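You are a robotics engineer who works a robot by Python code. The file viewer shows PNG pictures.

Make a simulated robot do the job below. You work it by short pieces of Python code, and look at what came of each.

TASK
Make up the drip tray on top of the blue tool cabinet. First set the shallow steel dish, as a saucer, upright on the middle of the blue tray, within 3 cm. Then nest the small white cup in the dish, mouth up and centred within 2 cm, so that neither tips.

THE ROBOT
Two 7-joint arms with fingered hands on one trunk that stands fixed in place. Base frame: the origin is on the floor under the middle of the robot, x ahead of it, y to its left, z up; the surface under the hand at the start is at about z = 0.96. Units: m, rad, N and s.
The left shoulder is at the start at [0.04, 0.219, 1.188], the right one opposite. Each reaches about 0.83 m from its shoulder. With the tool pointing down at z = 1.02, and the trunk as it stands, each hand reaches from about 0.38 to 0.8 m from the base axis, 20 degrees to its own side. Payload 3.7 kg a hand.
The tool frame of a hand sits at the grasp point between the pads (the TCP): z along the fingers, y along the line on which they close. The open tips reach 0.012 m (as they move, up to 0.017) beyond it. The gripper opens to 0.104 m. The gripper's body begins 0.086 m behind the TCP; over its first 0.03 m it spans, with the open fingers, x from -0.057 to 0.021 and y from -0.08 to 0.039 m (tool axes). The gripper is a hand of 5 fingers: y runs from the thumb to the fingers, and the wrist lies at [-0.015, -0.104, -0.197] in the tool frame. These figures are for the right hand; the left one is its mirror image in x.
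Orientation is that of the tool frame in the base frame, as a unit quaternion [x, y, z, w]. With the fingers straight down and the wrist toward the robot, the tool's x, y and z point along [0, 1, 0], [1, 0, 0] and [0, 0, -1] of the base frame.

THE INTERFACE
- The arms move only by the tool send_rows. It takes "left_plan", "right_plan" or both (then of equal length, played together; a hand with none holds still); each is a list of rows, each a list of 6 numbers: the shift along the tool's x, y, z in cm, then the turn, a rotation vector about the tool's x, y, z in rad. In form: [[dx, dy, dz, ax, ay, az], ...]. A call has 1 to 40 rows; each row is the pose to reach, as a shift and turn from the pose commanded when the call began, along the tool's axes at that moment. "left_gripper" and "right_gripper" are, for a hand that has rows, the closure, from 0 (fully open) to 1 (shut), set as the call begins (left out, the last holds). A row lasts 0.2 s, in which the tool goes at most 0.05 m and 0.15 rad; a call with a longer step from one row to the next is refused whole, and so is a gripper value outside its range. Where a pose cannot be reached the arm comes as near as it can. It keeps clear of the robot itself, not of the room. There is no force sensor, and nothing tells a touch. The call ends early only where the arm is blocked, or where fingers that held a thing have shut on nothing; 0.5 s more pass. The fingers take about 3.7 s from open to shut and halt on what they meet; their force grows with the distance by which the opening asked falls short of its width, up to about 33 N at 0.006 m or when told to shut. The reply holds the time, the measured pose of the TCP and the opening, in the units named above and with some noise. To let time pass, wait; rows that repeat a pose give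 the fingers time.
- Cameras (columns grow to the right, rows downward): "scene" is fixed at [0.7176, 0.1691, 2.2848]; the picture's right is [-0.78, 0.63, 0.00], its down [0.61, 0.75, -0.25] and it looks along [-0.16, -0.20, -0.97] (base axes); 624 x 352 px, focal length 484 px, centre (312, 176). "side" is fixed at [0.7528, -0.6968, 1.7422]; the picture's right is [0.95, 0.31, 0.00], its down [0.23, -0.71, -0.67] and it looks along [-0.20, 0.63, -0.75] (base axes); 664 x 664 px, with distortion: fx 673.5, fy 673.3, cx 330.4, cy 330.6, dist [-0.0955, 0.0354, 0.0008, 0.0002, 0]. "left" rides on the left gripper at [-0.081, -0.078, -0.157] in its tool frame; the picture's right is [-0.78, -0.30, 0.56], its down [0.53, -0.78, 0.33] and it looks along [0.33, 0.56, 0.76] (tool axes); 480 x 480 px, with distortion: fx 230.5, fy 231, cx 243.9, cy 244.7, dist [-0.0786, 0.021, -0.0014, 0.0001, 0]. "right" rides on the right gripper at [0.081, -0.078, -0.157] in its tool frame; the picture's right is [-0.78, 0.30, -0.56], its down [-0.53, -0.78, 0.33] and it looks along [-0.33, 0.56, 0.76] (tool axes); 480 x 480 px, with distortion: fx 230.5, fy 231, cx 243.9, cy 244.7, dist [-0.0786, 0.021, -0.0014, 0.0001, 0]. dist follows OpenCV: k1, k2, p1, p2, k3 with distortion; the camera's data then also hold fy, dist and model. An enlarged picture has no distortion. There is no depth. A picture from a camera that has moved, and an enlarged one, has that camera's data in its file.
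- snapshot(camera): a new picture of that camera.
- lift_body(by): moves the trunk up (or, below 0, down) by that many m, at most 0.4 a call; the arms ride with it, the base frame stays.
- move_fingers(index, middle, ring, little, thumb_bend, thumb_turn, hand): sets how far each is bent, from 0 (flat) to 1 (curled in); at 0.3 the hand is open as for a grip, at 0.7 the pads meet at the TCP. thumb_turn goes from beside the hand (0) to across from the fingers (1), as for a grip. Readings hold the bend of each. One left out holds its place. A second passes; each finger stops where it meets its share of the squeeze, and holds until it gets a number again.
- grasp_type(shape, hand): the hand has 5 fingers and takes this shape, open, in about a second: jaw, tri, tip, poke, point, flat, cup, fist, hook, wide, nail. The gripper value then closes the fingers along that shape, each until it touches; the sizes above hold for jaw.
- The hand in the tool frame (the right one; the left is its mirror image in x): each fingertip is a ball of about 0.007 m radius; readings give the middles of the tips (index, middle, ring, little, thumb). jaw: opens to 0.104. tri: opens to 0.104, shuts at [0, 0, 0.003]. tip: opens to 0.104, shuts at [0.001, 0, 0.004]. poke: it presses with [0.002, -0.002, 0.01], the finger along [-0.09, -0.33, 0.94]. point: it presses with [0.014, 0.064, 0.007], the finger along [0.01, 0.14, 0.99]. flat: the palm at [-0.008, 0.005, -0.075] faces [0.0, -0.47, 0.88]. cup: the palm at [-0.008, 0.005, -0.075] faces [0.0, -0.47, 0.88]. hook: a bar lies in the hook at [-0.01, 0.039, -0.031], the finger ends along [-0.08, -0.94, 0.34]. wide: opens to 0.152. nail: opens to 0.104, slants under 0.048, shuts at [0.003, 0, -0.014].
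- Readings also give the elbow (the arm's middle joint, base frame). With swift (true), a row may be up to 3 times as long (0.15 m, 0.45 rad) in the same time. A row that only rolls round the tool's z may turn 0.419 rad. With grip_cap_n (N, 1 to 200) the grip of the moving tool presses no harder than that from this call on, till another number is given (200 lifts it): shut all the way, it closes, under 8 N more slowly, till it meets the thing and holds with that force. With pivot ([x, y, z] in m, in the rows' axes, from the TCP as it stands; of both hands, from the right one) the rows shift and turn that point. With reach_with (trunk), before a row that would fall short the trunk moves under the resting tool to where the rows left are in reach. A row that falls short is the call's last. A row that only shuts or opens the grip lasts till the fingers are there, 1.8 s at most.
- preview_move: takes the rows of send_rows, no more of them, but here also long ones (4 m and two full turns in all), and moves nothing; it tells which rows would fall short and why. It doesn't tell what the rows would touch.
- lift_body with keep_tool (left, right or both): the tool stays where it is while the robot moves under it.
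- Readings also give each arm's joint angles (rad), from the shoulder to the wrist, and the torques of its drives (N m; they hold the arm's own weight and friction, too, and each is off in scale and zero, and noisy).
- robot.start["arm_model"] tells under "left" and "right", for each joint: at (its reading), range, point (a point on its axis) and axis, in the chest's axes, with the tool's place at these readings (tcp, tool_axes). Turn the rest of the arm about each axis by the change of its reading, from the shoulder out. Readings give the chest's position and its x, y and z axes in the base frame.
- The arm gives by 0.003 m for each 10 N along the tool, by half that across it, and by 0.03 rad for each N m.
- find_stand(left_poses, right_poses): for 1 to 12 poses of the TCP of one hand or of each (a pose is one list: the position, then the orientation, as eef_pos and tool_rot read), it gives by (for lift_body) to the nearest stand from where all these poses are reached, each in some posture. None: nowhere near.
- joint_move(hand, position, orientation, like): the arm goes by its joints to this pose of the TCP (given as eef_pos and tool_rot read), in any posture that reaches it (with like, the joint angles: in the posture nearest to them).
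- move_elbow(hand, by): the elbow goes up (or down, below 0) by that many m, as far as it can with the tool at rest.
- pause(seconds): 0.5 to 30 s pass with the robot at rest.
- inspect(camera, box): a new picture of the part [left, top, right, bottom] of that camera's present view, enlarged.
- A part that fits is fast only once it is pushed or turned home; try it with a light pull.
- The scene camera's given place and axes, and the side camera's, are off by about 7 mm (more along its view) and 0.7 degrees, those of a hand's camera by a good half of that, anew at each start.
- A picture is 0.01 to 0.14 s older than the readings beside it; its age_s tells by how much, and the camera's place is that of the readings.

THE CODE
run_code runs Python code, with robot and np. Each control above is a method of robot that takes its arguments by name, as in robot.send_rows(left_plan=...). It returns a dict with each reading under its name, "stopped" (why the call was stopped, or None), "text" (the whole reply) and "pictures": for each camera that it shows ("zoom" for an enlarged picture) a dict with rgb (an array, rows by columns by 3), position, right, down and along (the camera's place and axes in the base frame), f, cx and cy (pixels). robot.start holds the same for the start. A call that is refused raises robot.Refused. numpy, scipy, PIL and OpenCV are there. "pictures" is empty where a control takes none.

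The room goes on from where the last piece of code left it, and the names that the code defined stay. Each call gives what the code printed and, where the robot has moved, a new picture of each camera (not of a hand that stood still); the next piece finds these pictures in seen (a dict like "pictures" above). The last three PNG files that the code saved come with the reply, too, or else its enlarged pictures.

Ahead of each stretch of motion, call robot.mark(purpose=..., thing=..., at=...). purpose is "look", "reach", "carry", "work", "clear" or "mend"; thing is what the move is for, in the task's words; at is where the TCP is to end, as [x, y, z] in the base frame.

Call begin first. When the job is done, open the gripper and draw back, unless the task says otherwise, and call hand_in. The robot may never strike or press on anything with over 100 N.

Request:
begin()

```text
The code runs in /workdir/runs/start0.
t: 0.0
left_eef_pos: [0.5135, 0.0922, 1.2534]
left_tool_rot: [0.707, 0.707, -0.001, -0.001]
left_width: 0.1037
left_shape: jaw
left_bend: [0.3, 0.3, 0.3, 0.3, 0.3, 0.97]
left_fingertips: [[-0.0062, 0.0582, 0.0024], [0.0114, 0.0593, 0.0037], [0.0276, 0.0603, -0.0003], [0.0433, 0.0575, -0.0184], [0.0, -0.0593, 0.0017]]
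left_joint angles: [1.895, 0.435, -1.133, 1.55, 1.26, -1.85, 1.007]
left_joint torques: [16.62, -0.1, 4.6, -1.86, -0.71, 0.52, -0.21]
left_elbow: [0.317, 0.3364, 1.2886]
right_eef_pos: [0.4618, -0.2676, 1.244]
right_tool_rot: [0.707, 0.707, 0.0, -0.001]
right_width: 0.1033
right_shape: jaw
right_bend: [0.3, 0.3, 0.3, 0.3, 0.3, 0.97]
right_fingertips: [[0.006, 0.0579, 0.0029], [-0.0108, 0.0586, 0.0029], [-0.0281, 0.0587, 0.0], [-0.0435, 0.0568, -0.0186], [0.0, -0.0591, 0.0022]]
right_joint angles: [1.773, 0.915, -0.92, 1.806, -1.775, 1.906, -2.372]
right_joint torques: [9.93, -1.97, 5.32, -1.23, -0.45, -0.78, -0.04]
right_elbow: [0.2379, -0.4608, 1.2412]
trunk travel left (down, up): [-0.425, 0.047]
chest position: [0.0028, -0.001, 1.1875]
chest axes: [[1.0, 0.0, -0.0025], [0.0, 1.0, 0.0009], [0.0025, -0.0009, 1.0]]
at 0 s; pictures: scene, right, left, side
```

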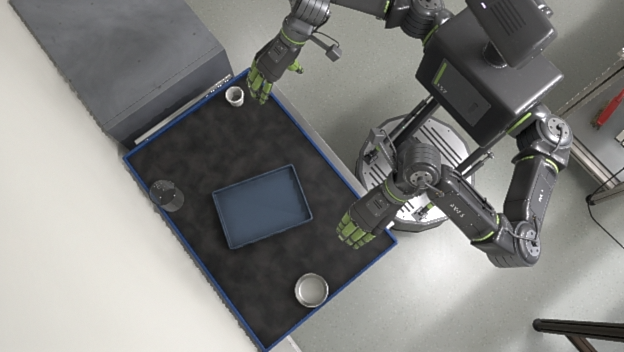

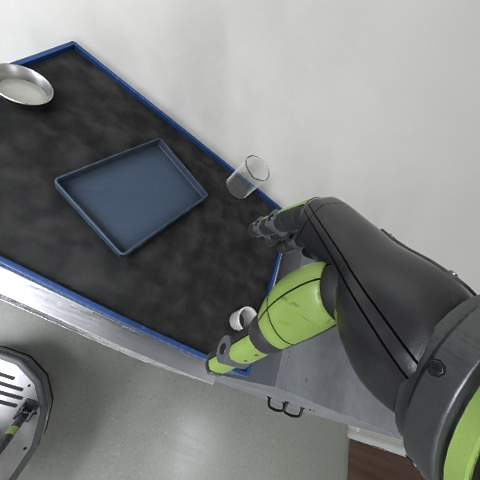

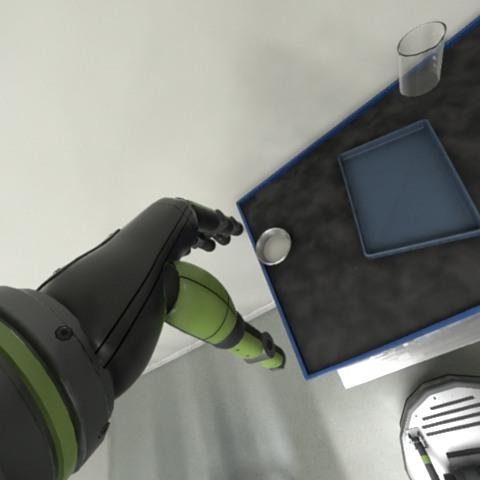

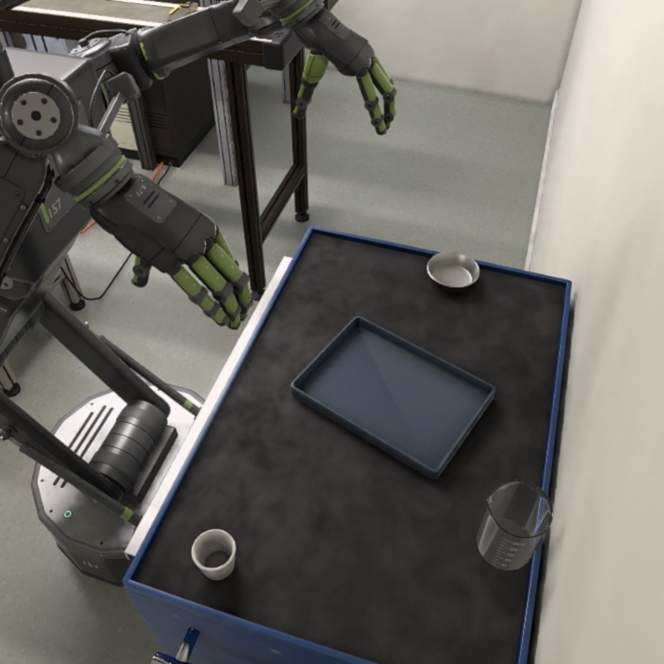

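```python
import numpy as np, cv2
from PIL import Image
S=robot.start
print(S.keys())
for k,v in S['pictures'].items():
    print(k,{a:(b if a!='rgb' else b.shape) for a,b in v.items()})
print(S['arm_model'])
Z={}
def zoom(name,cam,box):
    r=robot.inspect(camera=cam,box=box)
    p=r['pictures']['zoom']; Z[name]=p
    Image.fromarray(p['rgb']).save(name+'.png')
    print(name,{a:(b if a!='rgb' else b.shape) for a,b in p.items()})
    return p
zoom('side_dish','side',[398,218,508,328])
zoom('side_cup','side',[158,500,268,610])
zoom('side_tray','side',[275,280,510,515])
```

```text
dict_keys(['stopped', 'text', 't', 'left_eef_pos', 'left_tool_rot', 'left_width', 'left_shape', 'left_bend', 'left_fingertips', 'left_joint angles', 'left_joint torques', 'left_elbow', 'right_eef_pos', 'right_tool_rot', 'right_width', 'right_shape', 'right_bend', 'right_fingertips', 'right_joint angles', 'right_joint torques', 'right_elbow', 'trunk travel left (down, up)', 'chest position', 'chest axes', 'pictures', 'arm_model'])
scene {'position': array([0.7176, 0.1691, 2.2848]), 'right': array([-0.7772,  0.6292,  0.    ]), 'down': array([ 0.6085,  0.7516, -0.2547]), 'along': array([-0.1603, -0.198 , -0.967 ]), 'f': 483.6, 'cx': 312.0, 'cy': 176.0, 'age_s': 0.038, 'rgb': (352, 624, 3)}
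right {'position': array([ 0.3823, -0.1854,  1.4021]), 'right': array([ 0.2958, -0.7769,  0.5558]), 'down': array([-0.7775, -0.5339, -0.3324]), 'along': array([ 0.5549, -0.3338, -0.762 ]), 'f': 230.5, 'cx': 243.9, 'cy': 244.7, 'fy': 231.0, 'dist': array([-0.0786,  0.021 , -0.0014,  0.0001,  0.    ]), 'model': 'radial', 'age_s': 0.053, 'rgb': (480, 480, 3)}
left {'position': array([0.4361, 0.0089, 1.4094]), 'right': array([-0.296 , -0.7758, -0.5572]), 'down': array([-0.7781,  0.5342, -0.3304]), 'along': array([ 0.5539,  0.3357, -0.7618]), 'f': 230.5, 'cx': 243.9, 'cy': 244.7, 'fy': 231.0, 'dist': array([-0.0786,  0.021 , -0.0014,  0.0001,  0.    ]), 'model': 'radial', 'age_s': 0.035, 'rgb': (480, 480, 3)}
side {'position': array([ 0.7528, -0.6968,  1.7422]), 'right': array([0.9518, 0.3068, 0.    ]), 'down': array([ 0.2291, -0.7107, -0.6652]), 'along': array([-0.2041,  0.6331, -0.7467]), 'f': 673.5, 'cx': 330.4, 'cy': 330.6, 'fy': 673.3, 'dist': array([-0.0955,  0.0354,  0.0008,  0.0002,  0.    ]), 'model': 'radial', 'age_s': 0.03, 'rgb': (664, 664, 3)}
{'left': {'at': [1.89508, 0.43441, -1.13202, 1.54915, 1.26065, -1.85022, 1.00636], 'range': [[-1.15192, 2.96706], [-0.40143, 2.56563], [-2.56563, 2.56563], [0.03491, 2.51327], [-2.86234, 2.86234], [-2.00713, 2.00713], [-3.00197, 3.00197]], 'point': [[0.037, 0.1517, 0.0006], [0.037, 0.2202, 0.0005], [0.1188, 0.2603, 0.0282], [0.314, 0.3374, 0.1032], [0.3539, 0.2701, 0.1586], [0.4023, 0.1085, 0.2645], [0.4355, 0.1085, 0.2207]], 'axis': [[0.0, -1.0, 0.0009], [-0.321, 0.0008, 0.9471], [-0.8591, -0.4211, -0.2908], [0.4599, -0.386, -0.7996], [-0.243, 0.8114, -0.5315], [-0.6729, -0.5357, -0.5101], [-0.6046, 0.0008, 0.7966]], 'slides': [False, False, False, False, False, False, False], 'tcp': [0.5074, 0.0933, 0.0676], 'tool_axes':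 [[-0.0002, 1.0, -0.0012], [1.0, 0.0002, 0.0034], [0.0034, -0.0012, -1.0]]}, 'right': {'at': [1.77291, 0.91455, -0.92049, 1.80711, -1.77465, 1.9059, -2.3712], 'range': [[-1.15192, 2.96706], [-0.40143, 2.56563], [-2.56563, 2.56563], [0.03491, 2.51327], [-2.86234, 2.86234], [-2.00713, 2.00713], [-3.00197, 3.00197]], 'point': [[0.037, -0.1496, 0.0008], [0.037, -0.2181, 0.0009], [0.0939, -0.2935, 0.0127], [0.2364, -0.4597, 0.0548], [0.2823, -0.4111, 0.1235], [0.3501, -0.2801, 0.2572], [0.3834, -0.2801, 0.2134]], 'axis': [[0.0, -1.0, 0.0009], [0.2032, -0.0009, -0.9791], [0.5974, -0.7922, 0.1247], [-0.6315, -0.3689, 0.6821], [0.3407, 0.6582, 0.6714], [-0.5543, 0.7174, -0.422], [0.6051, -0.0008, -0.7961]], 'slides': [False, False, False, False, False, False, False], 'tcp': [0.4554, -0.2653, 0.0604], 'tool_axes': [[0.0003, 1.0, -0.0008], [1.0, -0.0002, 0.0041], [0.0041, -0.0008, -1.0]]}}
side_dish {'position': array([ 0.7528, -0.6968,  1.7422]), 'right': array([0.9518, 0.3068, 0.    ]), 'down': array([ 0.2291, -0.7107, -0.6652]), 'along': array([-0.2041,  0.6331, -0.7467]), 'f': 4005.5, 'cx': -402.3, 'cy': 677.9, 'age_s': 0.03, 'rgb': (664, 664, 3)}
side_cup {'position': array([ 0.7528, -0.6968,  1.7422]), 'right': array([0.9518, 0.3068, 0.    ]), 'down': array([ 0.2291, -0.7107, -0.6652]), 'along': array([-0.2041,  0.6331, -0.7467]), 'f': 3897.1, 'cx': 1023.1, 'cy': -986.8, 'age_s': 0.03, 'rgb': (664, 664, 3)}
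side_tray {'position': array([ 0.7528, -0.6968,  1.7422]), 'right': array([0.9518, 0.3068, 0.    ]), 'down': array([ 0.2291, -0.7107, -0.6652]), 'along': array([-0.2041,  0.6331, -0.7467]), 'f': 1880.4, 'cx': 155.8, 'cy': 142.3, 'age_s': 0.03, 'rgb': (664, 664, 3)}
at 0 s; pictures: side_dish.png, side_cup.png, side_tray.png
```

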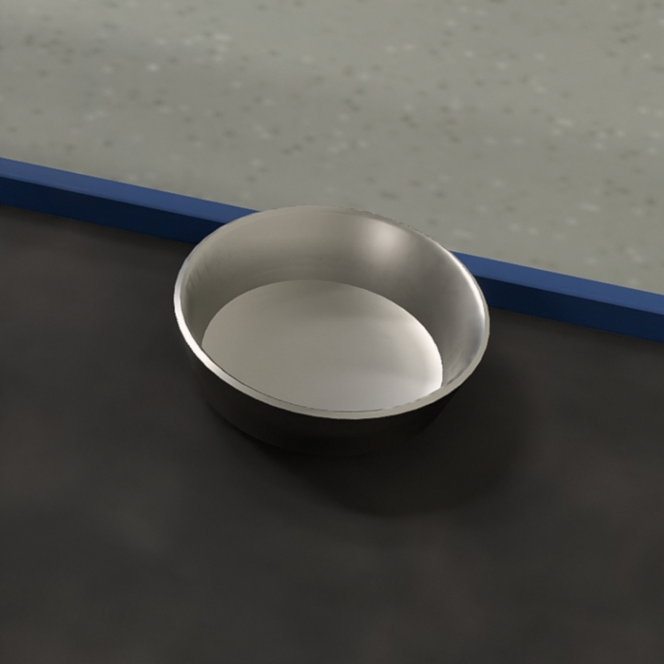

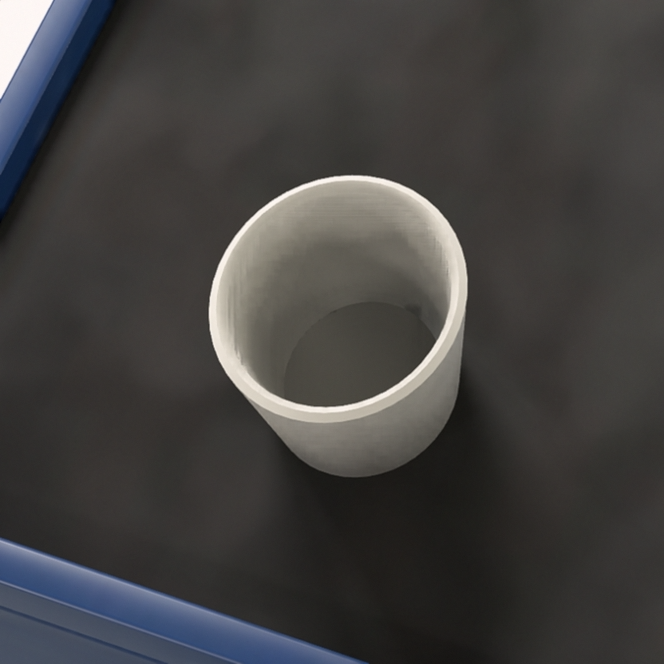

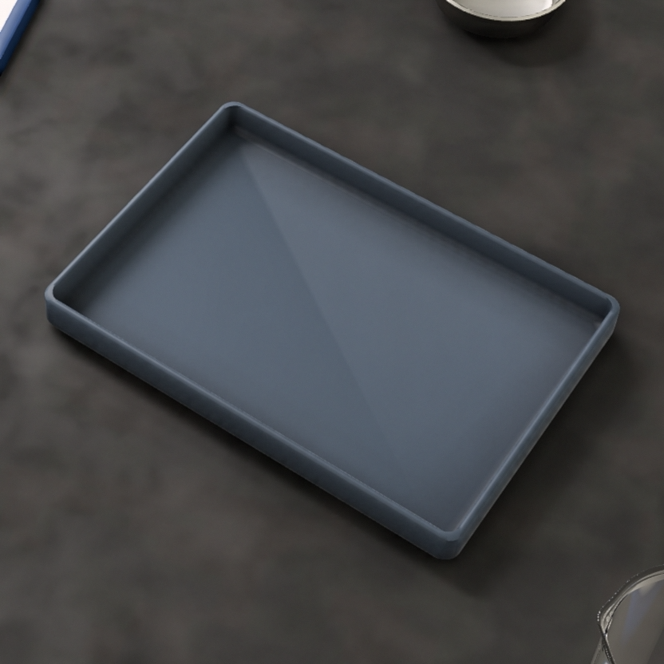

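```python
zoom('sc_dish','scene',[272,260,352,320])
zoom('sc_cup','scene',[200,66,270,126])
zoom('sc_tray','scene',[195,150,335,260])
```

```text
sc_dish {'position': array([0.7176, 0.1691, 2.2848]), 'right': array([-0.7772,  0.6292,  0.    ]), 'down': array([ 0.6085,  0.7516, -0.2547]), 'along': array([-0.1603, -0.198 , -0.967 ]), 'f': 2836.9, 'cx': 312.0, 'cy': -492.8, 'age_s': 0.038, 'rgb': (352, 624, 3)}
sc_cup {'position': array([0.7176, 0.1691, 2.2848]), 'right': array([-0.7772,  0.6292,  0.    ]), 'down': array([ 0.6085,  0.7516, -0.2547]), 'along': array([-0.1603, -0.198 , -0.967 ]), 'f': 2836.9, 'cx': 763.7, 'cy': 645.3, 'age_s': 0.038, 'rgb': (352, 624, 3)}
sc_tray {'position': array([0.7176, 0.1691, 2.2848]), 'right': array([-0.7772,  0.6292,  0.    ]), 'down': array([ 0.6085,  0.7516, -0.2547]), 'along': array([-0.1603, -0.198 , -0.967 ]), 'f': 1547.4, 'cx': 462.4, 'cy': 83.2, 'age_s': 0.038, 'rgb': (352, 624, 3)}
at 0 s; pictures: sc_dish.png, sc_cup.png, sc_tray.png
```

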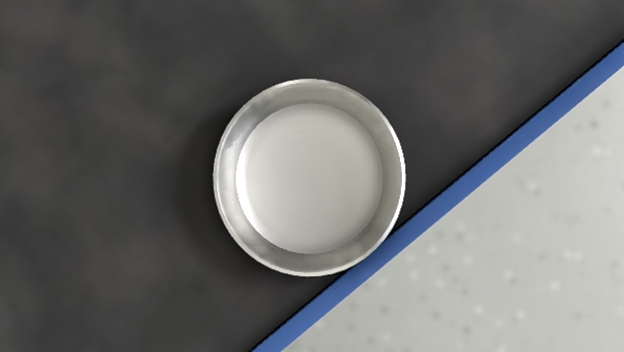

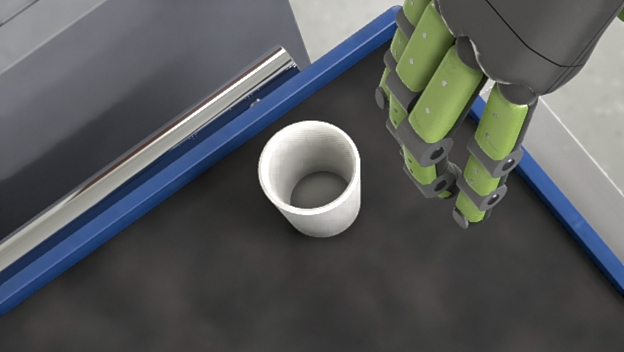

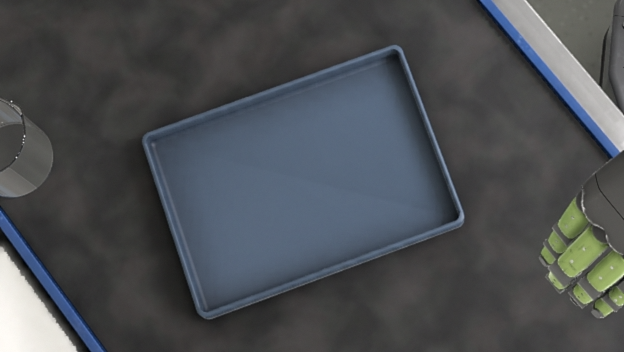

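```python
zoom('l_dish','left',[234,206,314,286])
zoom('r_cup','right',[203,280,283,360])
zoom('r_tray','right',[45,110,220,285])
```

```text
l_dish {'position': array([0.4361, 0.0089, 1.4094]), 'right': array([-0.296 , -0.7758, -0.5572]), 'down': array([-0.7781,  0.5342, -0.3304]), 'along': array([ 0.5539,  0.3357, -0.7618]), 'f': 1370.7, 'cx': 58.9, 'cy': 231.7, 'age_s': 0.035, 'rgb': (480, 480, 3)}
r_cup {'position': array([ 0.3823, -0.1854,  1.4021]), 'right': array([ 0.2958, -0.7769,  0.5558]), 'down': array([-0.7775, -0.5339, -0.3324]), 'along': array([ 0.5549, -0.3338, -0.762 ]), 'f': 1341.4, 'cx': 245.3, 'cy': -205.6, 'age_s': 0.053, 'rgb': (480, 480, 3)}
r_tray {'position': array([ 0.3823, -0.1854,  1.4021]), 'right': array([ 0.2958, -0.7769,  0.5558]), 'down': array([-0.7775, -0.5339, -0.3324]), 'along': array([ 0.5549, -0.3338, -0.762 ]), 'f': 587.2, 'cx': 541.0, 'cy': 367.7, 'age_s': 0.053, 'rgb': (480, 480, 3)}
at 0 s; pictures: l_dish.png, r_cup.png, r_tray.png
```

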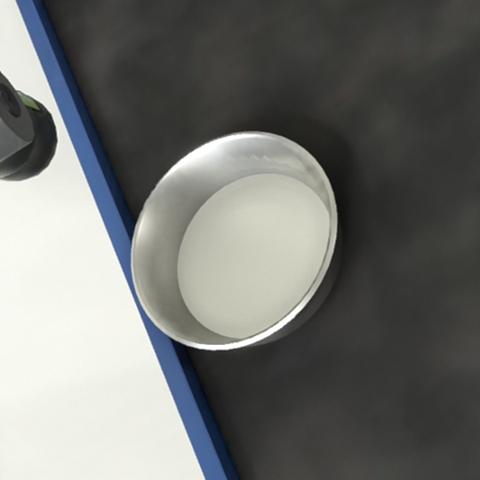

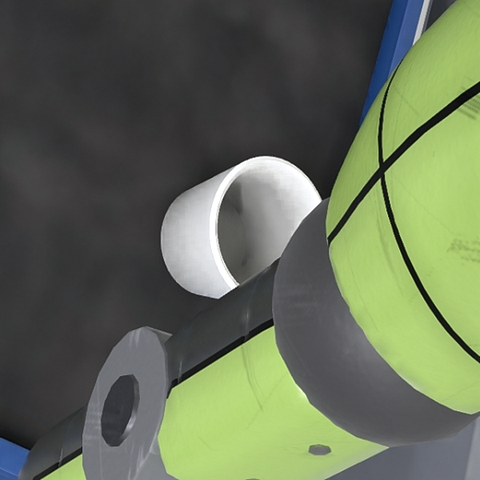

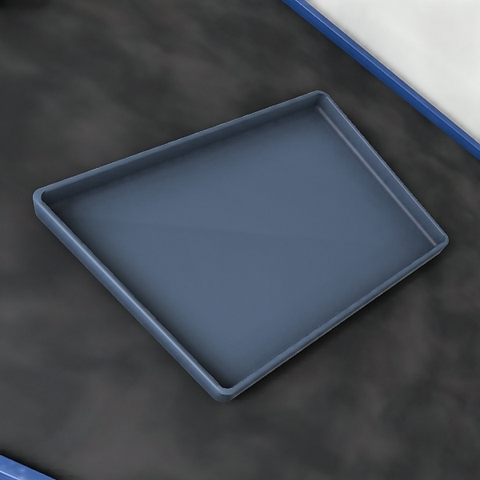

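```python
from scipy.spatial.transform import Rotation as Rot
from scipy.optimize import least_squares
def ray(p,uv):
    uv=np.array(uv,float)
    if 'dist' in p and p['dist'] is not None:
        K=np.array([[p['f'],0,p['cx']],[0,p.get('fy',p['f']),p['cy']],[0,0,1]])
        xy=cv2.undistortPoints(uv.reshape(1,1,2),K,np.array(p['dist'])).ravel()
    else: xy=(uv-[p['cx'],p['cy']])/p['f']
    d=xy[0]*np.array(p['right'])+xy[1]*np.array(p['down'])+np.array(p['along'])
    return np.array(p['position']),d/np.linalg.norm(d)
def onz(p,uv,z):
    o,d=ray(p,uv); return o+d*(z-o[2])/d[2]
def tri(obs):
    A=np.zeros((3,3));b=np.zeros(3)
    R=[ray(p,uv) for p,uv in obs]
    for o,d in R:
        M=np.eye(3)-np.outer(d,d);A+=M;b+=M@o
    X=np.linalg.solve(A,b)
    return X.round(4),[round(float(np.linalg.norm(np.cross(X-o,d))),4) for o,d in R]
def proj(p,X):
    X=np.atleast_2d(X)-p['position']
    c=np.c_[X@p['right'],X@p['down'],X@p['along']]
    if 'dist' in p and p['dist'] is not None:
        K=np.array([[p['f'],0,p['cx']],[0,p.get('fy',p['f']),p['cy']],[0,0,1]])
        return cv2.projectPoints(c,np.zeros(3),np.zeros(3),K,np.array(p['dist']))[0].reshape(-1,2)
    return c[:,:2]/c[:,2:]*p['f']+[p['cx'],p['cy']]
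print('dish',tri([(Z['side_dish'],(331.5,312)),(Z['sc_dish'],(309.5,177.5)),(Z['l_dish'],(234.5,240.5))]))
print('cup',tri([(Z['side_cup'],(338,296)),(Z['sc_cup'],(310,167.5)),(Z['r_cup'],(272,232))]))
for a,b,c in [((48,295),(398,47),(222,392)),((234,103),(463,223),(36,194)),((617,303),(205,318),(321,92)),((453,541),(144,137),(448,240))]:
    print(tri([(Z['side_tray'],a),(Z['sc_tray'],b),(Z['r_tray'],c)]))
zoom('l_tray','left',[325,110,480,265])
zoom('r_dish','right',[0,50,70,120])
zoom('side_hand','side',[120,200,270,350])
```

```text
dish (array([0.6976, 0.1377, 0.9813]), [0.0017, 0.0047, 0.0059])
cup (array([ 0.525 , -0.4286,  0.9966]), [0.0018, 0.0045, 0.0036])
(array([ 0.524 , -0.1605,  0.9751]), [0.0021, 0.0002, 0.0021])
(array([ 0.5777, -0.0034,  0.9763]), [0.003, 0.0009, 0.0025])
(array([ 0.7994, -0.0779,  0.9783]), [0.0026, 0.0028, 0.0029])
(array([ 0.748 , -0.2368,  0.9776]), [0.0024, 0.0034, 0.0029])
l_tray {'position': array([0.4361, 0.0089, 1.4094]), 'right': array([-0.296 , -0.7758, -0.5572]), 'down': array([-0.7781,  0.5342, -0.3304]), 'along': array([ 0.5539,  0.3357, -0.7618]), 'f': 643.8, 'cx': -229.0, 'cy': 410.2, 'age_s': 0.035, 'rgb': (480, 480, 3)}
r_dish {'position': array([ 0.3823, -0.1854,  1.4021]), 'right': array([ 0.2958, -0.7769,  0.5558]), 'down': array([-0.7775, -0.5339, -0.3324]), 'along': array([ 0.5549, -0.3338, -0.762 ]), 'f': 1404.6, 'cx': 1601.2, 'cy': 1275.1, 'age_s': 0.053, 'rgb': (480, 480, 3)}
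side_hand {'position': array([ 0.7528, -0.6968,  1.7422]), 'right': array([0.9518, 0.3068, 0.    ]), 'down': array([ 0.2291, -0.7107, -0.6652]), 'along': array([-0.2041,  0.6331, -0.7467]), 'f': 2928.1, 'cx': 926.9, 'cy': 577.1, 'age_s': 0.03, 'rgb': (664, 664, 3)}
at 0 s; pictures: l_tray.png, r_dish.png, side_hand.png
```

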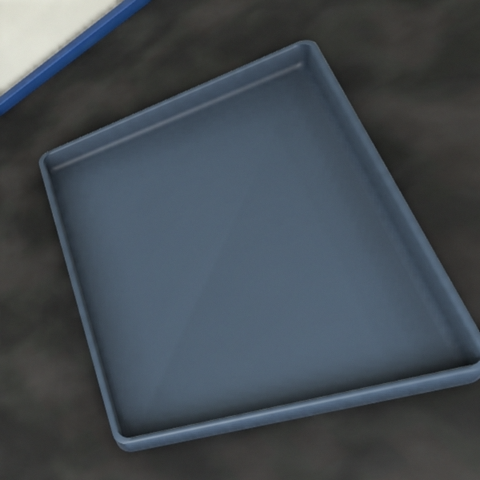

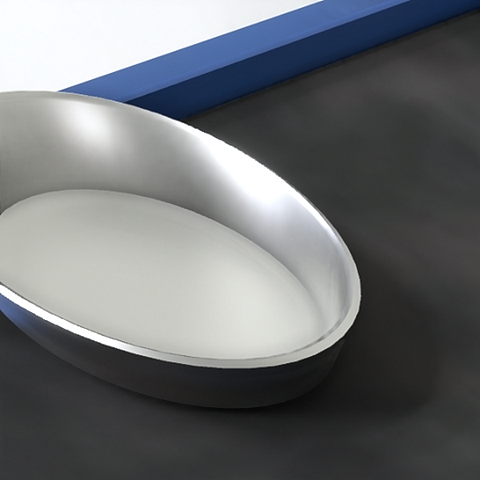

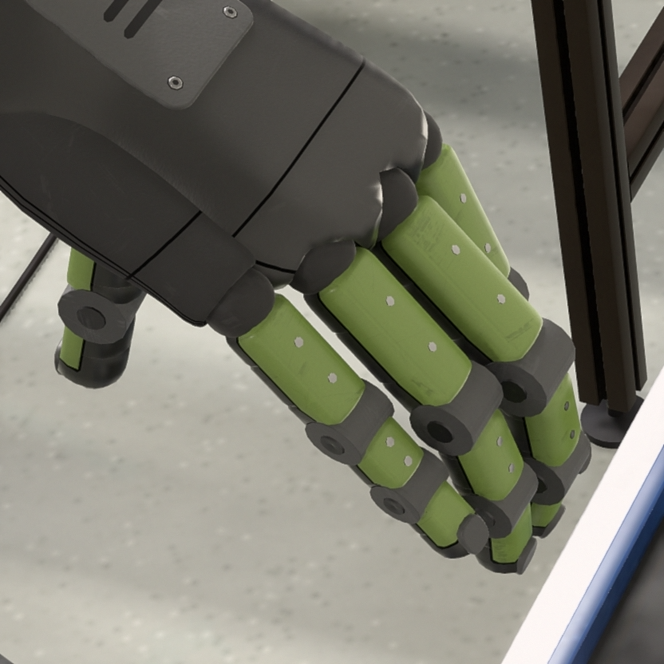

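```python
def mosaic(names,fn,cols=3):
    ims=[]
    for n in names:
        a=Z[n]['rgb']; c=np.zeros((480,480,3),np.uint8)
        h,w=a.shape[:2]; y0=max(0,(h-480)//2); x0=max(0,(w-480)//2)
        b=a[y0:y0+480,x0:x0+480]; c[:b.shape[0],:b.shape[1]]=b
        print(n,'offset',x0,y0)
        ims.append(c)
    while len(ims)%cols: ims.append(np.zeros((480,480,3),np.uint8))
    Image.fromarray(np.vstack([np.hstack(ims[i:i+cols]) for i in range(0,len(ims),cols)])).save(fn)
def zq(name,cam,c,h):
    r=robot.inspect(camera=cam,box=[int(c[0]-h),int(c[1]-h),int(c[0]+h),int(c[1]+h)])
    Z[name]=r['pictures']['zoom']
zq('s1','side',(311,230),55);zq('s2','side',(570,282),55);zq('s3','side',(126,580),55)
zq('c1','scene',(396,240),29);zq('c2','scene',(264,322),29);zq('c3','scene',(124,158),29)
zq('l1','left',(306,377),40);zq('l2','left',(238,203),40)
zq('r2','right',(74,43),40);zq('r3','right',(248,375),40)
mosaic(['s1','s2','s3'],'m1.png');mosaic(['c1','c2','c3'],'m2.png');mosaic(['l1','l2','r2','r3'],'m3.png',2)
```

```text
s1 offset 92 92
s2 offset 92 92
s3 offset 92 92
c1 offset 72 0
c2 offset 72 0
c3 offset 72 0
l1 offset 0 0
l2 offset 0 0
r2 offset 0 0
r3 offset 0 0
at 0 s; pictures: m1.png, m2.png, m3.png
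```

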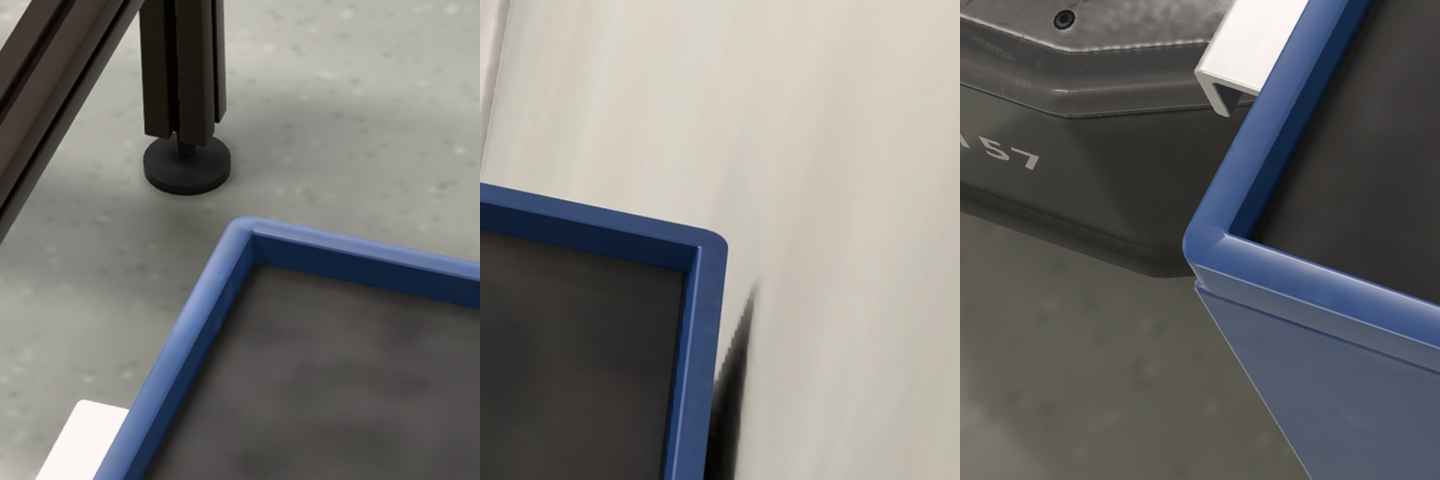

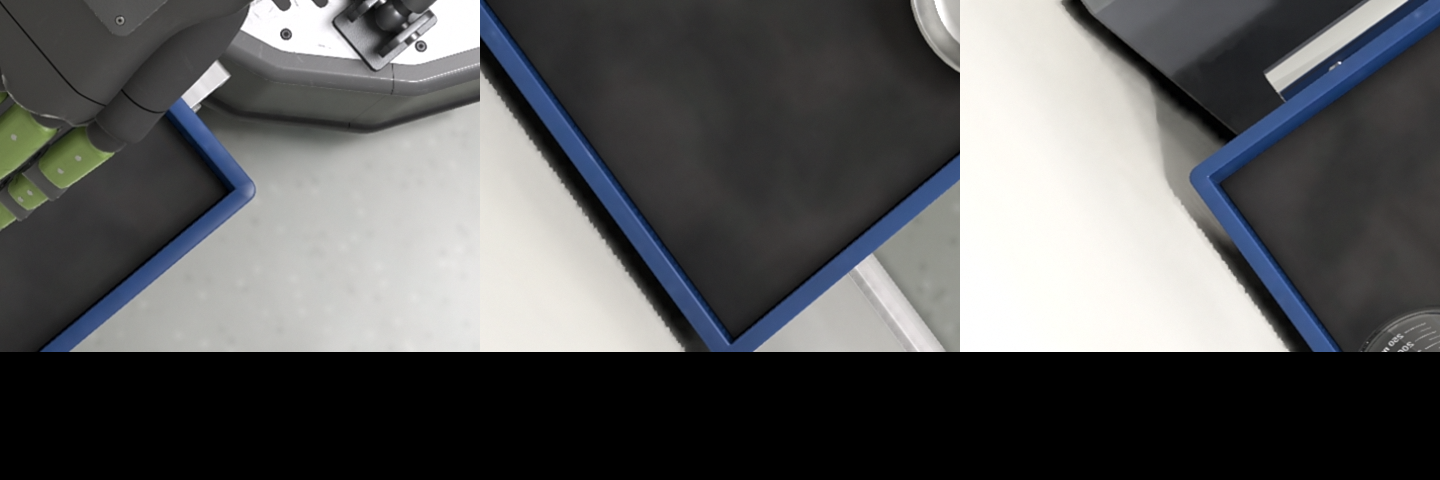

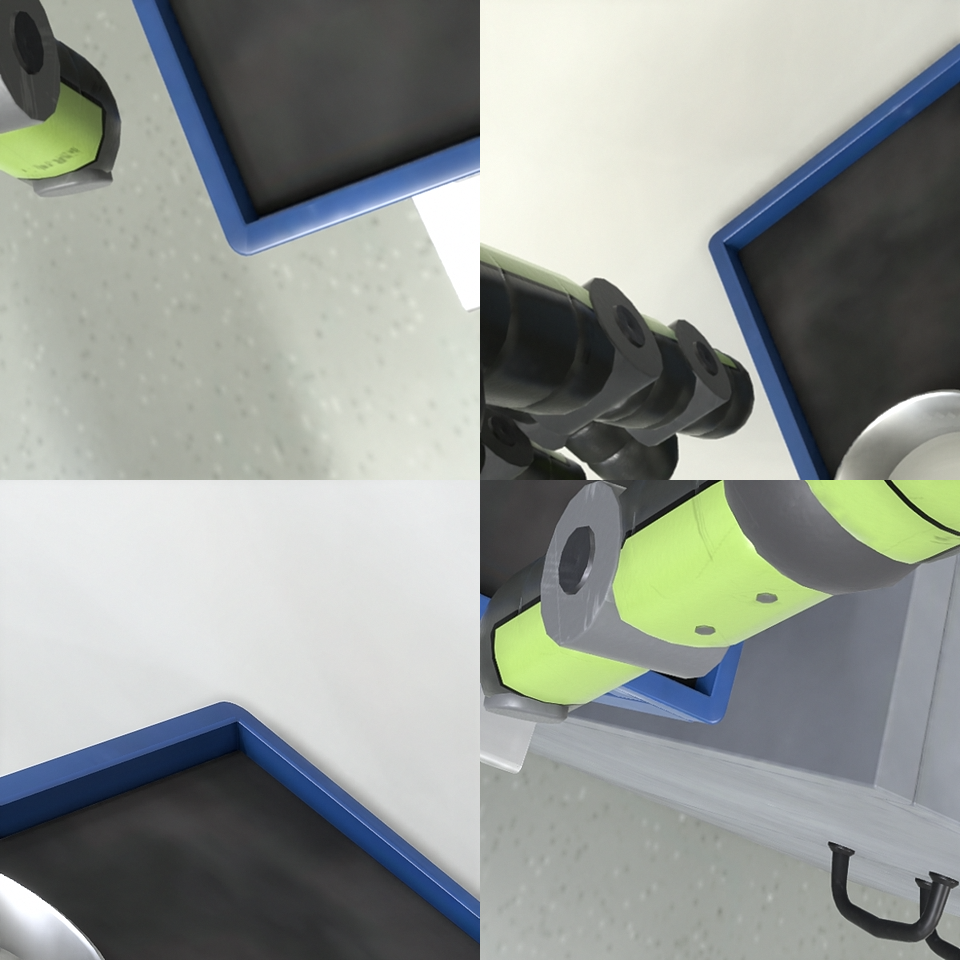

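```python
from scipy.ndimage import map_coordinates, gaussian_filter
camof={n:('side' if n.startswith('side') or n in('s1','s2','s3') else 'scene' if n.startswith('sc_') or n in('c1','c2','c3') else 'left' if n[0]=='l' else 'right') for n in Z}
def refine(name,pts,n=48,w=4,arc=None):
    e=cv2.fitEllipse(np.array(pts,np.float32))
    (cx,cy),(a,b),th=e; th=np.radians(th)
    g=gaussian_filter(Z[name]['rgb'][...,0].astype(float),0.8)
    out=[]
    for t in np.linspace(0,2*np.pi,n,endpoint=False):
        Rm=np.array([[np.cos(th),-np.sin(th)],[np.sin(th),np.cos(th)]])
        p=np.array([cx,cy])+Rm@[a/2*np.cos(t),b/2*np.sin(t)]
        nn=Rm@[np.cos(t)/a,np.sin(t)/b]; nn/=np.linalg.norm(nn)
        if arc is not None and not arc(p): continue
        s=np.arange(-w,w+.01,.25); q=p+s[:,None]*nn
        v=map_coordinates(g,[q[:,1],q[:,0]],order=1); d=-np.gradient(v)
        i=d.argmax()
        if d[i]>2 and 0<i<len(s)-1: out.append(q[i])
    return np.array(out)
E={}
E['dish']=[('side_dish',refine('side_dish',[(174,303),(200,243),(255,213),(320,205),(400,222),(455,255),(490,325),(460,385),(400,413),(340,419),(270,405),(205,362)])),
 ('sc_dish',refine('sc_dish',[(213,177),(309,79),(406,177),(309,276),(241,108),(377,247)])),
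 ('l_dish',refine('l_dish',[(131,258),(160,182),(245,131),(310,158),(338,222),(305,305),(215,350),(155,322)])),
 ('r_dish',refine('r_dish',[(10,92),(60,92),(180,121),(290,186),(361,295),(330,346),(230,368),(100,343),(10,298)],arc=lambda p:p[0]>8))]
E['cup']=[('side_cup',refine('side_cup',[(209,315),(245,225),(350,176),(430,203),(467,285),(425,372),(320,420),(240,388)],arc=lambda p:p[1]<290 or p[0]<240)),
 ('sc_cup',refine('sc_cup',[(258,168),(312,121),(361,166),(308,214),(274,135),(347,135)],arc=lambda p:p[1]<165 or p[0]<272)),
 ('r_cup',np.array([(240,163),(265,156),(290,162),(310,180),(322,198)],float))]
P={'P1':[('s1',(344,325)),('c1',(307,188)),('l1',(247,224))],
   'P2':[('s2',(311,340)),('c2',(324,344)),('l2',(244,244)),('r2',(239,242))],
   'P3':[('s3',(358,325)),('r3',(231,216))],
   'M1':[('s1',(347,357)),('l1',(259,215))],
   'M2':[('s2',(298,365)),('l2',(260,250)),('r2',(243,272))],
   'T1':[('side_tray',(49,294)),('sc_tray',(398,47.5)),('r_tray',(225,391))],
   'T2':[('side_tray',(233,104)),('sc_tray',(462,222)),('r_tray',(37,194)),('l_tray',(121,440))],
   'T3':[('side_tray',(616,303)),('sc_tray',(205,316)),('r_tray',(321,93)),('l_tray',(42,157))],
   'T4':[('side_tray',(452,539)),('sc_tray',(145,138)),('r_tray',(447,239)),('l_tray',(311,43))]}
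cams=['scene','side','left','right']
def corr(p,c):
    q=dict(p); M=np.array([p['right'],p['down'],p['along']]).T
    q['position']=np.array(p['position'])+M@c[:3]
    M2=M@Rot.from_rotvec(c[3:]).as_matrix()
    q['right'],q['down'],q['along']=M2.T
    return q
pn=list(P)
x0=np.r_[np.zeros(24),np.concatenate([tri([(Z[n],uv) for n,uv in P[k]])[0] for k in pn]),[.6976,.1377,.981,.046],[.525,-.4286,.9966,.026]]
def res(x):
    C={c:x[6*i:6*i+6] for i,c in enumerate(cams)}
    r=[]
    for c in cams:
        k=1 if c in('scene','side') else .55
        r+=list(C[c]/(k*np.array([.004,.004,.007,.007,.007,.007])))
    X={k:x[24+3*i:27+3*i] for i,k in enumerate(pn)}
    for k in pn:
        for n,uv in P[k]:
            o,d=ray(corr(Z[n],C[camof[n]]),uv); r+=list(np.cross(X[k]-o,d)/.0008)
    for grp in(['P1','P2','P3'],['M1','M2'],['T1','T2','T3','T4']):
        zs=np.array([X[k][2] for k in grp]); r+=list((zs-zs.mean())/.0003)
    r+=list((X['P1']-X['M1'])[:2]/.0005)+list((X['P2']-X['M2'])[:2]/.0005)
    for j,k in enumerate(['dish','cup']):
        c=x[-8+4*j:len(x)-4+4*j]
        for n,pts in E[k]:
            q=corr(Z[n],C[camof[n]])
            for uv in pts: r.append((np.linalg.norm(onz(q,uv,c[2])[:2]-c[:2])-c[3])/(.0003*np.sqrt(len(pts))))
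    return np.array(r)
sol=least_squares(res,x0,x_scale=.01); x=sol.x
CC={c:x[6*i:6*i+6] for i,c in enumerate(cams)}
print(sol.cost); 
for c in cams: print(c,CC[c].round(4))
X={k:x[24+3*i:27+3*i] for i,k in enumerate(pn)}
for k in pn: print(k,X[k].round(4))
print('dish',x[-8:-4].round(4),'cup',x[-4:].round(4))
print('tray c',np.mean([X[k] for k in['T1','T2','T3','T4']],0))
cov=np.linalg.inv(sol.jac.T@sol.jac); print(np.sqrt(np.diag(cov))[-8:])
```

```text
20.41959191649406
scene [ 0.0005 -0.0019 -0.0029  0.0031 -0.0038  0.0002]
side [-0.0032  0.0003  0.0068  0.002   0.0043  0.0033]
left [-0.0016  0.0004  0.0002 -0.0031 -0.0048 -0.002 ]
right [ 0.0011 -0.0001  0.0049 -0.0032  0.0036 -0.001 ]
P1 [0.4413 0.1785 0.9729]
P2 [0.8821 0.1773 0.9727]
P3 [ 0.438  -0.482   0.9728]
M1 [0.4416 0.1783 0.9619]
M2 [0.8822 0.1769 0.962 ]
T1 [ 0.5256 -0.1654  0.9839]
T2 [ 0.5781 -0.0112  0.9837]
T3 [ 0.7972 -0.0846  0.9838]
T4 [ 0.7457 -0.2399  0.9838]
dish [0.6973 0.1358 0.9872 0.0428] cup [ 0.5258 -0.4294  1.0057  0.025 ]
tray c [ 0.66165151 -0.12528576  0.98381552]
[0.00252164 0.00236282 0.00350095 0.00028302 0.00205767 0.00247806
 0.00346897 0.00033235]
at 0 s; pictures: none, as the robot has not moved
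```

```python
dish=x[-8:-4].copy(); cup=x[-4:].copy(); trayc=np.mean([X[k] for k in['T1','T2','T3','T4']],0)
def CZ(n): return corr(Z[n],CC[camof[n]])
def fitc(obs,c0,fixxy=None):
    def f(v):
        c=np.r_[fixxy,v] if fixxy is not None else v
        return [np.linalg.norm(onz(CZ(n),uv,c[2])[:2]-c[:2])-c[3] for n,pts in obs for uv in pts]
    s=least_squares(f,c0[2:] if fixxy is not None else c0,x_scale=.01); return s.x.round(4),np.std(s.fun).round(5)
print('dish floor',fitc([('side_dish',[(203,340),(230,302),(310,280),(390,302),(442,365)]),('sc_dish',[(236,178),(310,103),(383,178),(310,254)]),('l_dish',[(178,268),(205,202),(270,173),(322,200),(200,325)]),('r_dish',[(80,190),(200,214),(290,270),(327,320),(10,205)])],[.697,.136,.965,.033]))
print('dish base',fitc([('r_dish',[(100,385),(180,404),(240,408),(300,397),(40,352)]),('side_dish',[(280,449),(240,430)])],[.697,.136,.965,.033],dish[:2]))
print('cup base',fitc([('side_cup',[(300,459),(350,477),(400,465),(440,432),(455,403)]),('sc_cup',[(300,231),(322,237),(345,230),(357,214)]),('r_cup',[(161,240),(170,205),(170,272),(200,295)])],[.5258,-.4294,.962,.02],cup[:2]))
print('cup floor',fitc([('side_cup',[(285,380),(310,330),(370,302),(420,315)]),('sc_cup',[(290,200),(300,180),(322,171),(345,182)])],[.5258,-.4294,.962,.02],cup[:2]))
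def circ(c,r,z): 
    t=np.linspace(0,2*np.pi,60); return np.c_[c[0]+r*np.cos(t),c[1]+r*np.sin(t),np.full(60,z)]
def over(p,curves,fn):
    im=p['rgb'].copy()
    for cv_ in curves:
        for uv in proj(p,cv_): cv2.circle(im,(int(round(uv[0])),int(round(uv[1]))),1,(255,0,0),-1)
    Image.fromarray(im).save(fn)
over(CZ('side_cup'),[circ(cup,cup[3],cup[2]),circ(cup,.021,.962)],'o1.png')
over(CZ('r_cup'),[circ(cup,cup[3],cup[2]),circ(cup,.021,.962)],'o2.png')
over(CZ('r_dish'),[circ(dish,dish[3],dish[2]),circ(dish,.036,.962)],'o3.png')
```

```text
dish floor (array([0.6975, 0.1358, 0.9673, 0.0334]), np.float64(0.00036))
dish base (array([0.9696, 0.0395]), np.float64(0.00078))
cup base (array([0.9641, 0.0191]), np.float64(0.00014))
cup floor (array([0.9667, 0.0157]), np.float64(0.00042))
at 0 s; pictures: o1.png, o2.png, o3.png
```

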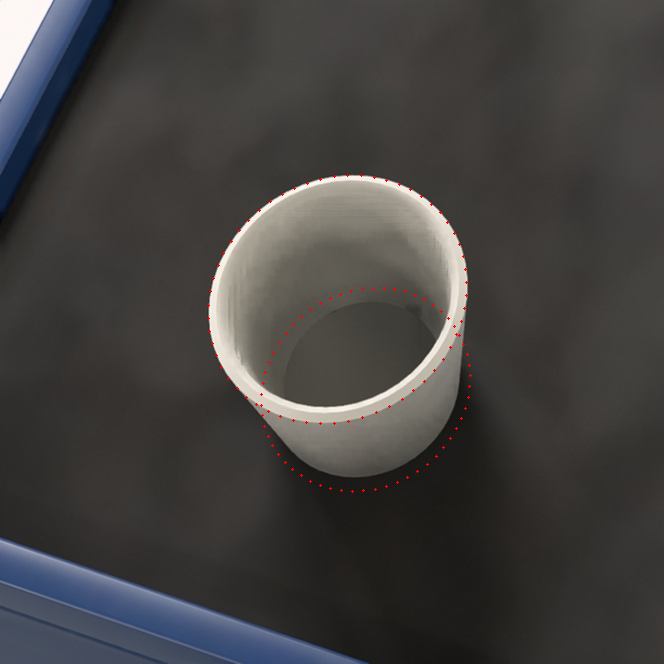

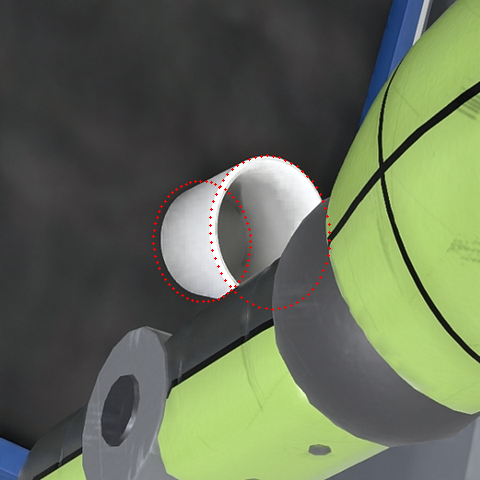

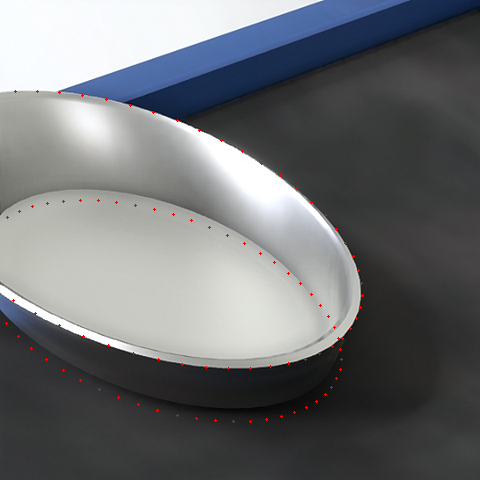

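```python
from scipy.spatial.transform import Slerp
from scipy.interpolate import BSpline
R0=np.array([[0,1,0],[1,0,0],[0,0,-1]],float).T
def Ryaw(d): return Rot.from_euler('z',d,degrees=True).as_matrix()@R0
cmd={h:(np.array(S[h+'_eef_pos']),Rot.from_quat(S[h+'_tool_rot']).as_matrix()) for h in('left','right')}
def torows(h,poses,base=None):
    p0,Rm=base or cmd[h]
    return [[float(v) for v in np.r_[100*Rm.T@(p-p0),Rot.from_matrix(Rm.T@R).as_rotvec()]] for p,R in poses]
def path(start,ctrl,R1,n,rot_end=1.0):
    p0,Ra=start
    c=np.array([p0]+list(ctrl),float); k=min(3,len(c)-1)
    t=np.r_[np.zeros(k),np.linspace(0,1,len(c)-k+1),np.ones(k)]
    u=np.linspace(0,1,400); q=BSpline(t,c,k)(u)
    s=np.r_[0,np.cumsum(np.linalg.norm(np.diff(q,axis=0),axis=1))]; s/=s[-1]
    sl=Slerp([0,1],Rot.from_matrix([Ra,R1])); out=[]
    for i in range(1,n+1):
        a=i/n; a=0.15*a+0.85*(3*a*a-2*a**3)
        out.append((np.array([np.interp(a,s,q[:,j]) for j in range(3)]),sl(min(1,a/rot_end)).as_matrix()))
    return out
def show(r,h):
    print('t',r['t'],'stopped',r['stopped'])
    for k in['eef_pos','tool_rot','width','shape','bend','fingertips','joint angles','joint torques','elbow']: print(' ',k,r[h+'_'+k])
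    print('  chest',r['chest position'])
def go(h,poses,grip=None,**kw):
    a={h+'_plan':torows(h,poses)}
    if grip is not None: a[h+'_gripper']=grip
    r=robot.send_rows(**a,**kw); cmd[h]=poses[-1]
    show(r,h); print('  cmd',cmd[h][0].round(4))
    if r['stopped']: print(r['text'])
    return r
pl=path(cmd['left'],[(0.62,0.12,1.22),(0.697,0.134,1.12),(0.697,0.134,1.025)],Ryaw(-12),12)
pl2=pl+[(np.array([.697,.134,.984]),Ryaw(-12))]
pl2+=path(pl2[-1],[(.697,.134,1.07),(.662,-.127,1.07),(.662,-.127,.987)],Ryaw(-28),14)
print(robot.preview_move(left_plan=torows('left',pl2))['text'])
pr=path(cmd['right'],[(0.50,-0.37,1.22),(0.526,-0.427,1.13),(0.526,-0.427,1.04)],Ryaw(-15),12)
pr2=pr+[(np.array([.526,-.427,1.0]),Ryaw(-15))]
pr2+=path(pr2[-1],[(.526,-.427,1.1),(.662,-.123,1.1),(.662,-.123,1.005)],Ryaw(8),14)
print(robot.preview_move(right_plan=torows('right',pr2))['text'])
```

```text
every row is in reach
left fingertips at the last pose, as now bent (base frame): [[0.71, -0.16, 0.984], [0.719, -0.145, 0.983], [0.728, -0.13, 0.987], [0.732, -0.116, 1.006], [0.609, -0.099, 0.985]]
every row is in reach
right fingertips at the last pose, as now bent (base frame): [[0.717, -0.108, 1.004], [0.721, -0.125, 1.003], [0.723, -0.142, 1.007], [0.723, -0.157, 1.026], [0.602, -0.13, 1.005]]
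at 0 s; pictures: scene, side
```

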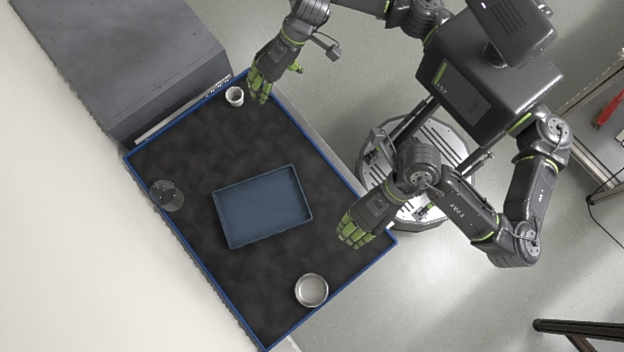

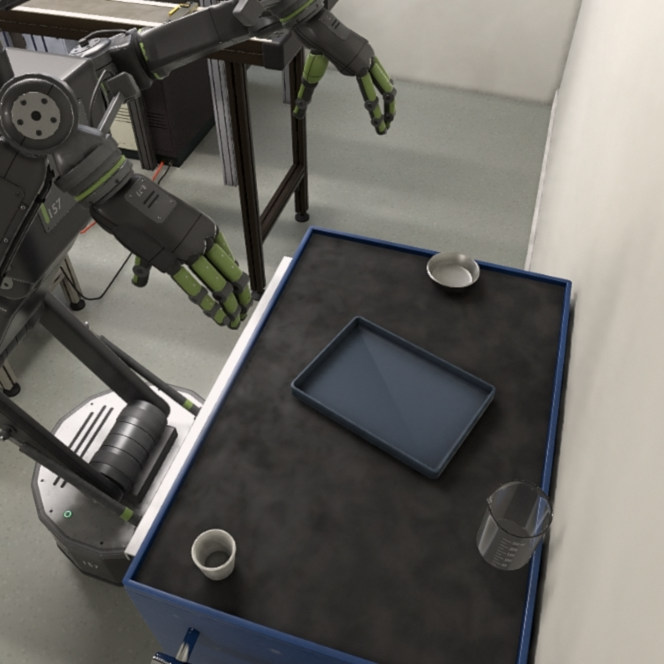

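```python
robot.mark(purpose='reach',thing='shallow steel dish',at=[0.697,0.134,0.984])
r=robot.grasp_type(shape='tri',hand='left'); show(r,'left')
r=go('left',pl)
zoom('l_dish2','left',[150,170,370,390]); camof['l_dish2']='left'
zoom('side_dish2','side',[378,160,528,310]); camof['side_dish2']='side'
```

```text
t 0.9 stopped None
  eef_pos [0.5133, 0.0924, 1.2535]
  tool_rot [0.707, 0.707, 0.0, -0.001]
  width 0.102
  shape tri
  bend [0.31, 0.3, 0.92, 0.92, 0.3, 0.97]
  fingertips [[-0.0076, 0.0582, 0.0037], [0.0088, 0.0592, 0.0039], [0.0244, -0.0079, -0.0499], [0.036, -0.0103, -0.0558], [0.0, -0.0593, 0.0017]]
  joint angles [1.895, 0.435, -1.133, 1.548, 1.262, -1.852, 1.005]
  joint torques [16.81, -0.44, 4.52, -1.96, -0.69, 0.49, -0.25]
  elbow [0.317, 0.3364, 1.2886]
  chest [0.0028, -0.001, 1.1875]
t 4.4 stopped None
  eef_pos [0.6971, 0.1356, 1.0237]
  tool_rot [0.777, 0.629, 0.003, 0.0]
  width 0.102
  shape tri
  bend [0.31, 0.3, 0.95, 0.96, 0.3, 0.97]
  fingertips [[-0.0076, 0.0582, 0.0037], [0.0088, 0.0592, 0.0039], [0.0253, -0.0078, -0.0548], [0.036, -0.009, -0.0629], [-0.0006, -0.0599, 0.0016]]
  joint angles [1.496, 0.368, -1.26, 0.991, 1.1, -1.162, 0.41]
  joint torques [20.82, 0.62, 4.82, 0.81, -0.29, 0.68, -0.21]
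  elbow [0.3425, 0.3172, 1.1724]
  chest [0.0034, -0.0014, 1.1858]
  cmd [0.697 0.134 1.025]
l_dish2 {'position': array([0.603 , 0.0694, 1.1801]), 'right': array([-0.4458, -0.6979, -0.5606]), 'down': array([-0.6481,  0.6836, -0.3357]), 'along': array([ 0.6175,  0.2138, -0.757 ]), 'f': 479.5, 'cx': 203.9, 'cy': 160.5, 'age_s': 0.022, 'rgb': (480, 480, 3)}
side_dish2 {'position': array([ 0.7528, -0.6968,  1.7422]), 'right': array([0.9518, 0.3068, 0.    ]), 'down': array([ 0.2291, -0.7107, -0.6652]), 'along': array([-0.2041,  0.6331, -0.7467]), 'f': 2926.5, 'cx': -207.0, 'cy': 753.0, 'age_s': 0.018, 'rgb': (664, 664, 3)}
at 4 s; pictures: scene, left, side, l_dish2.png, side_dish2.png
```

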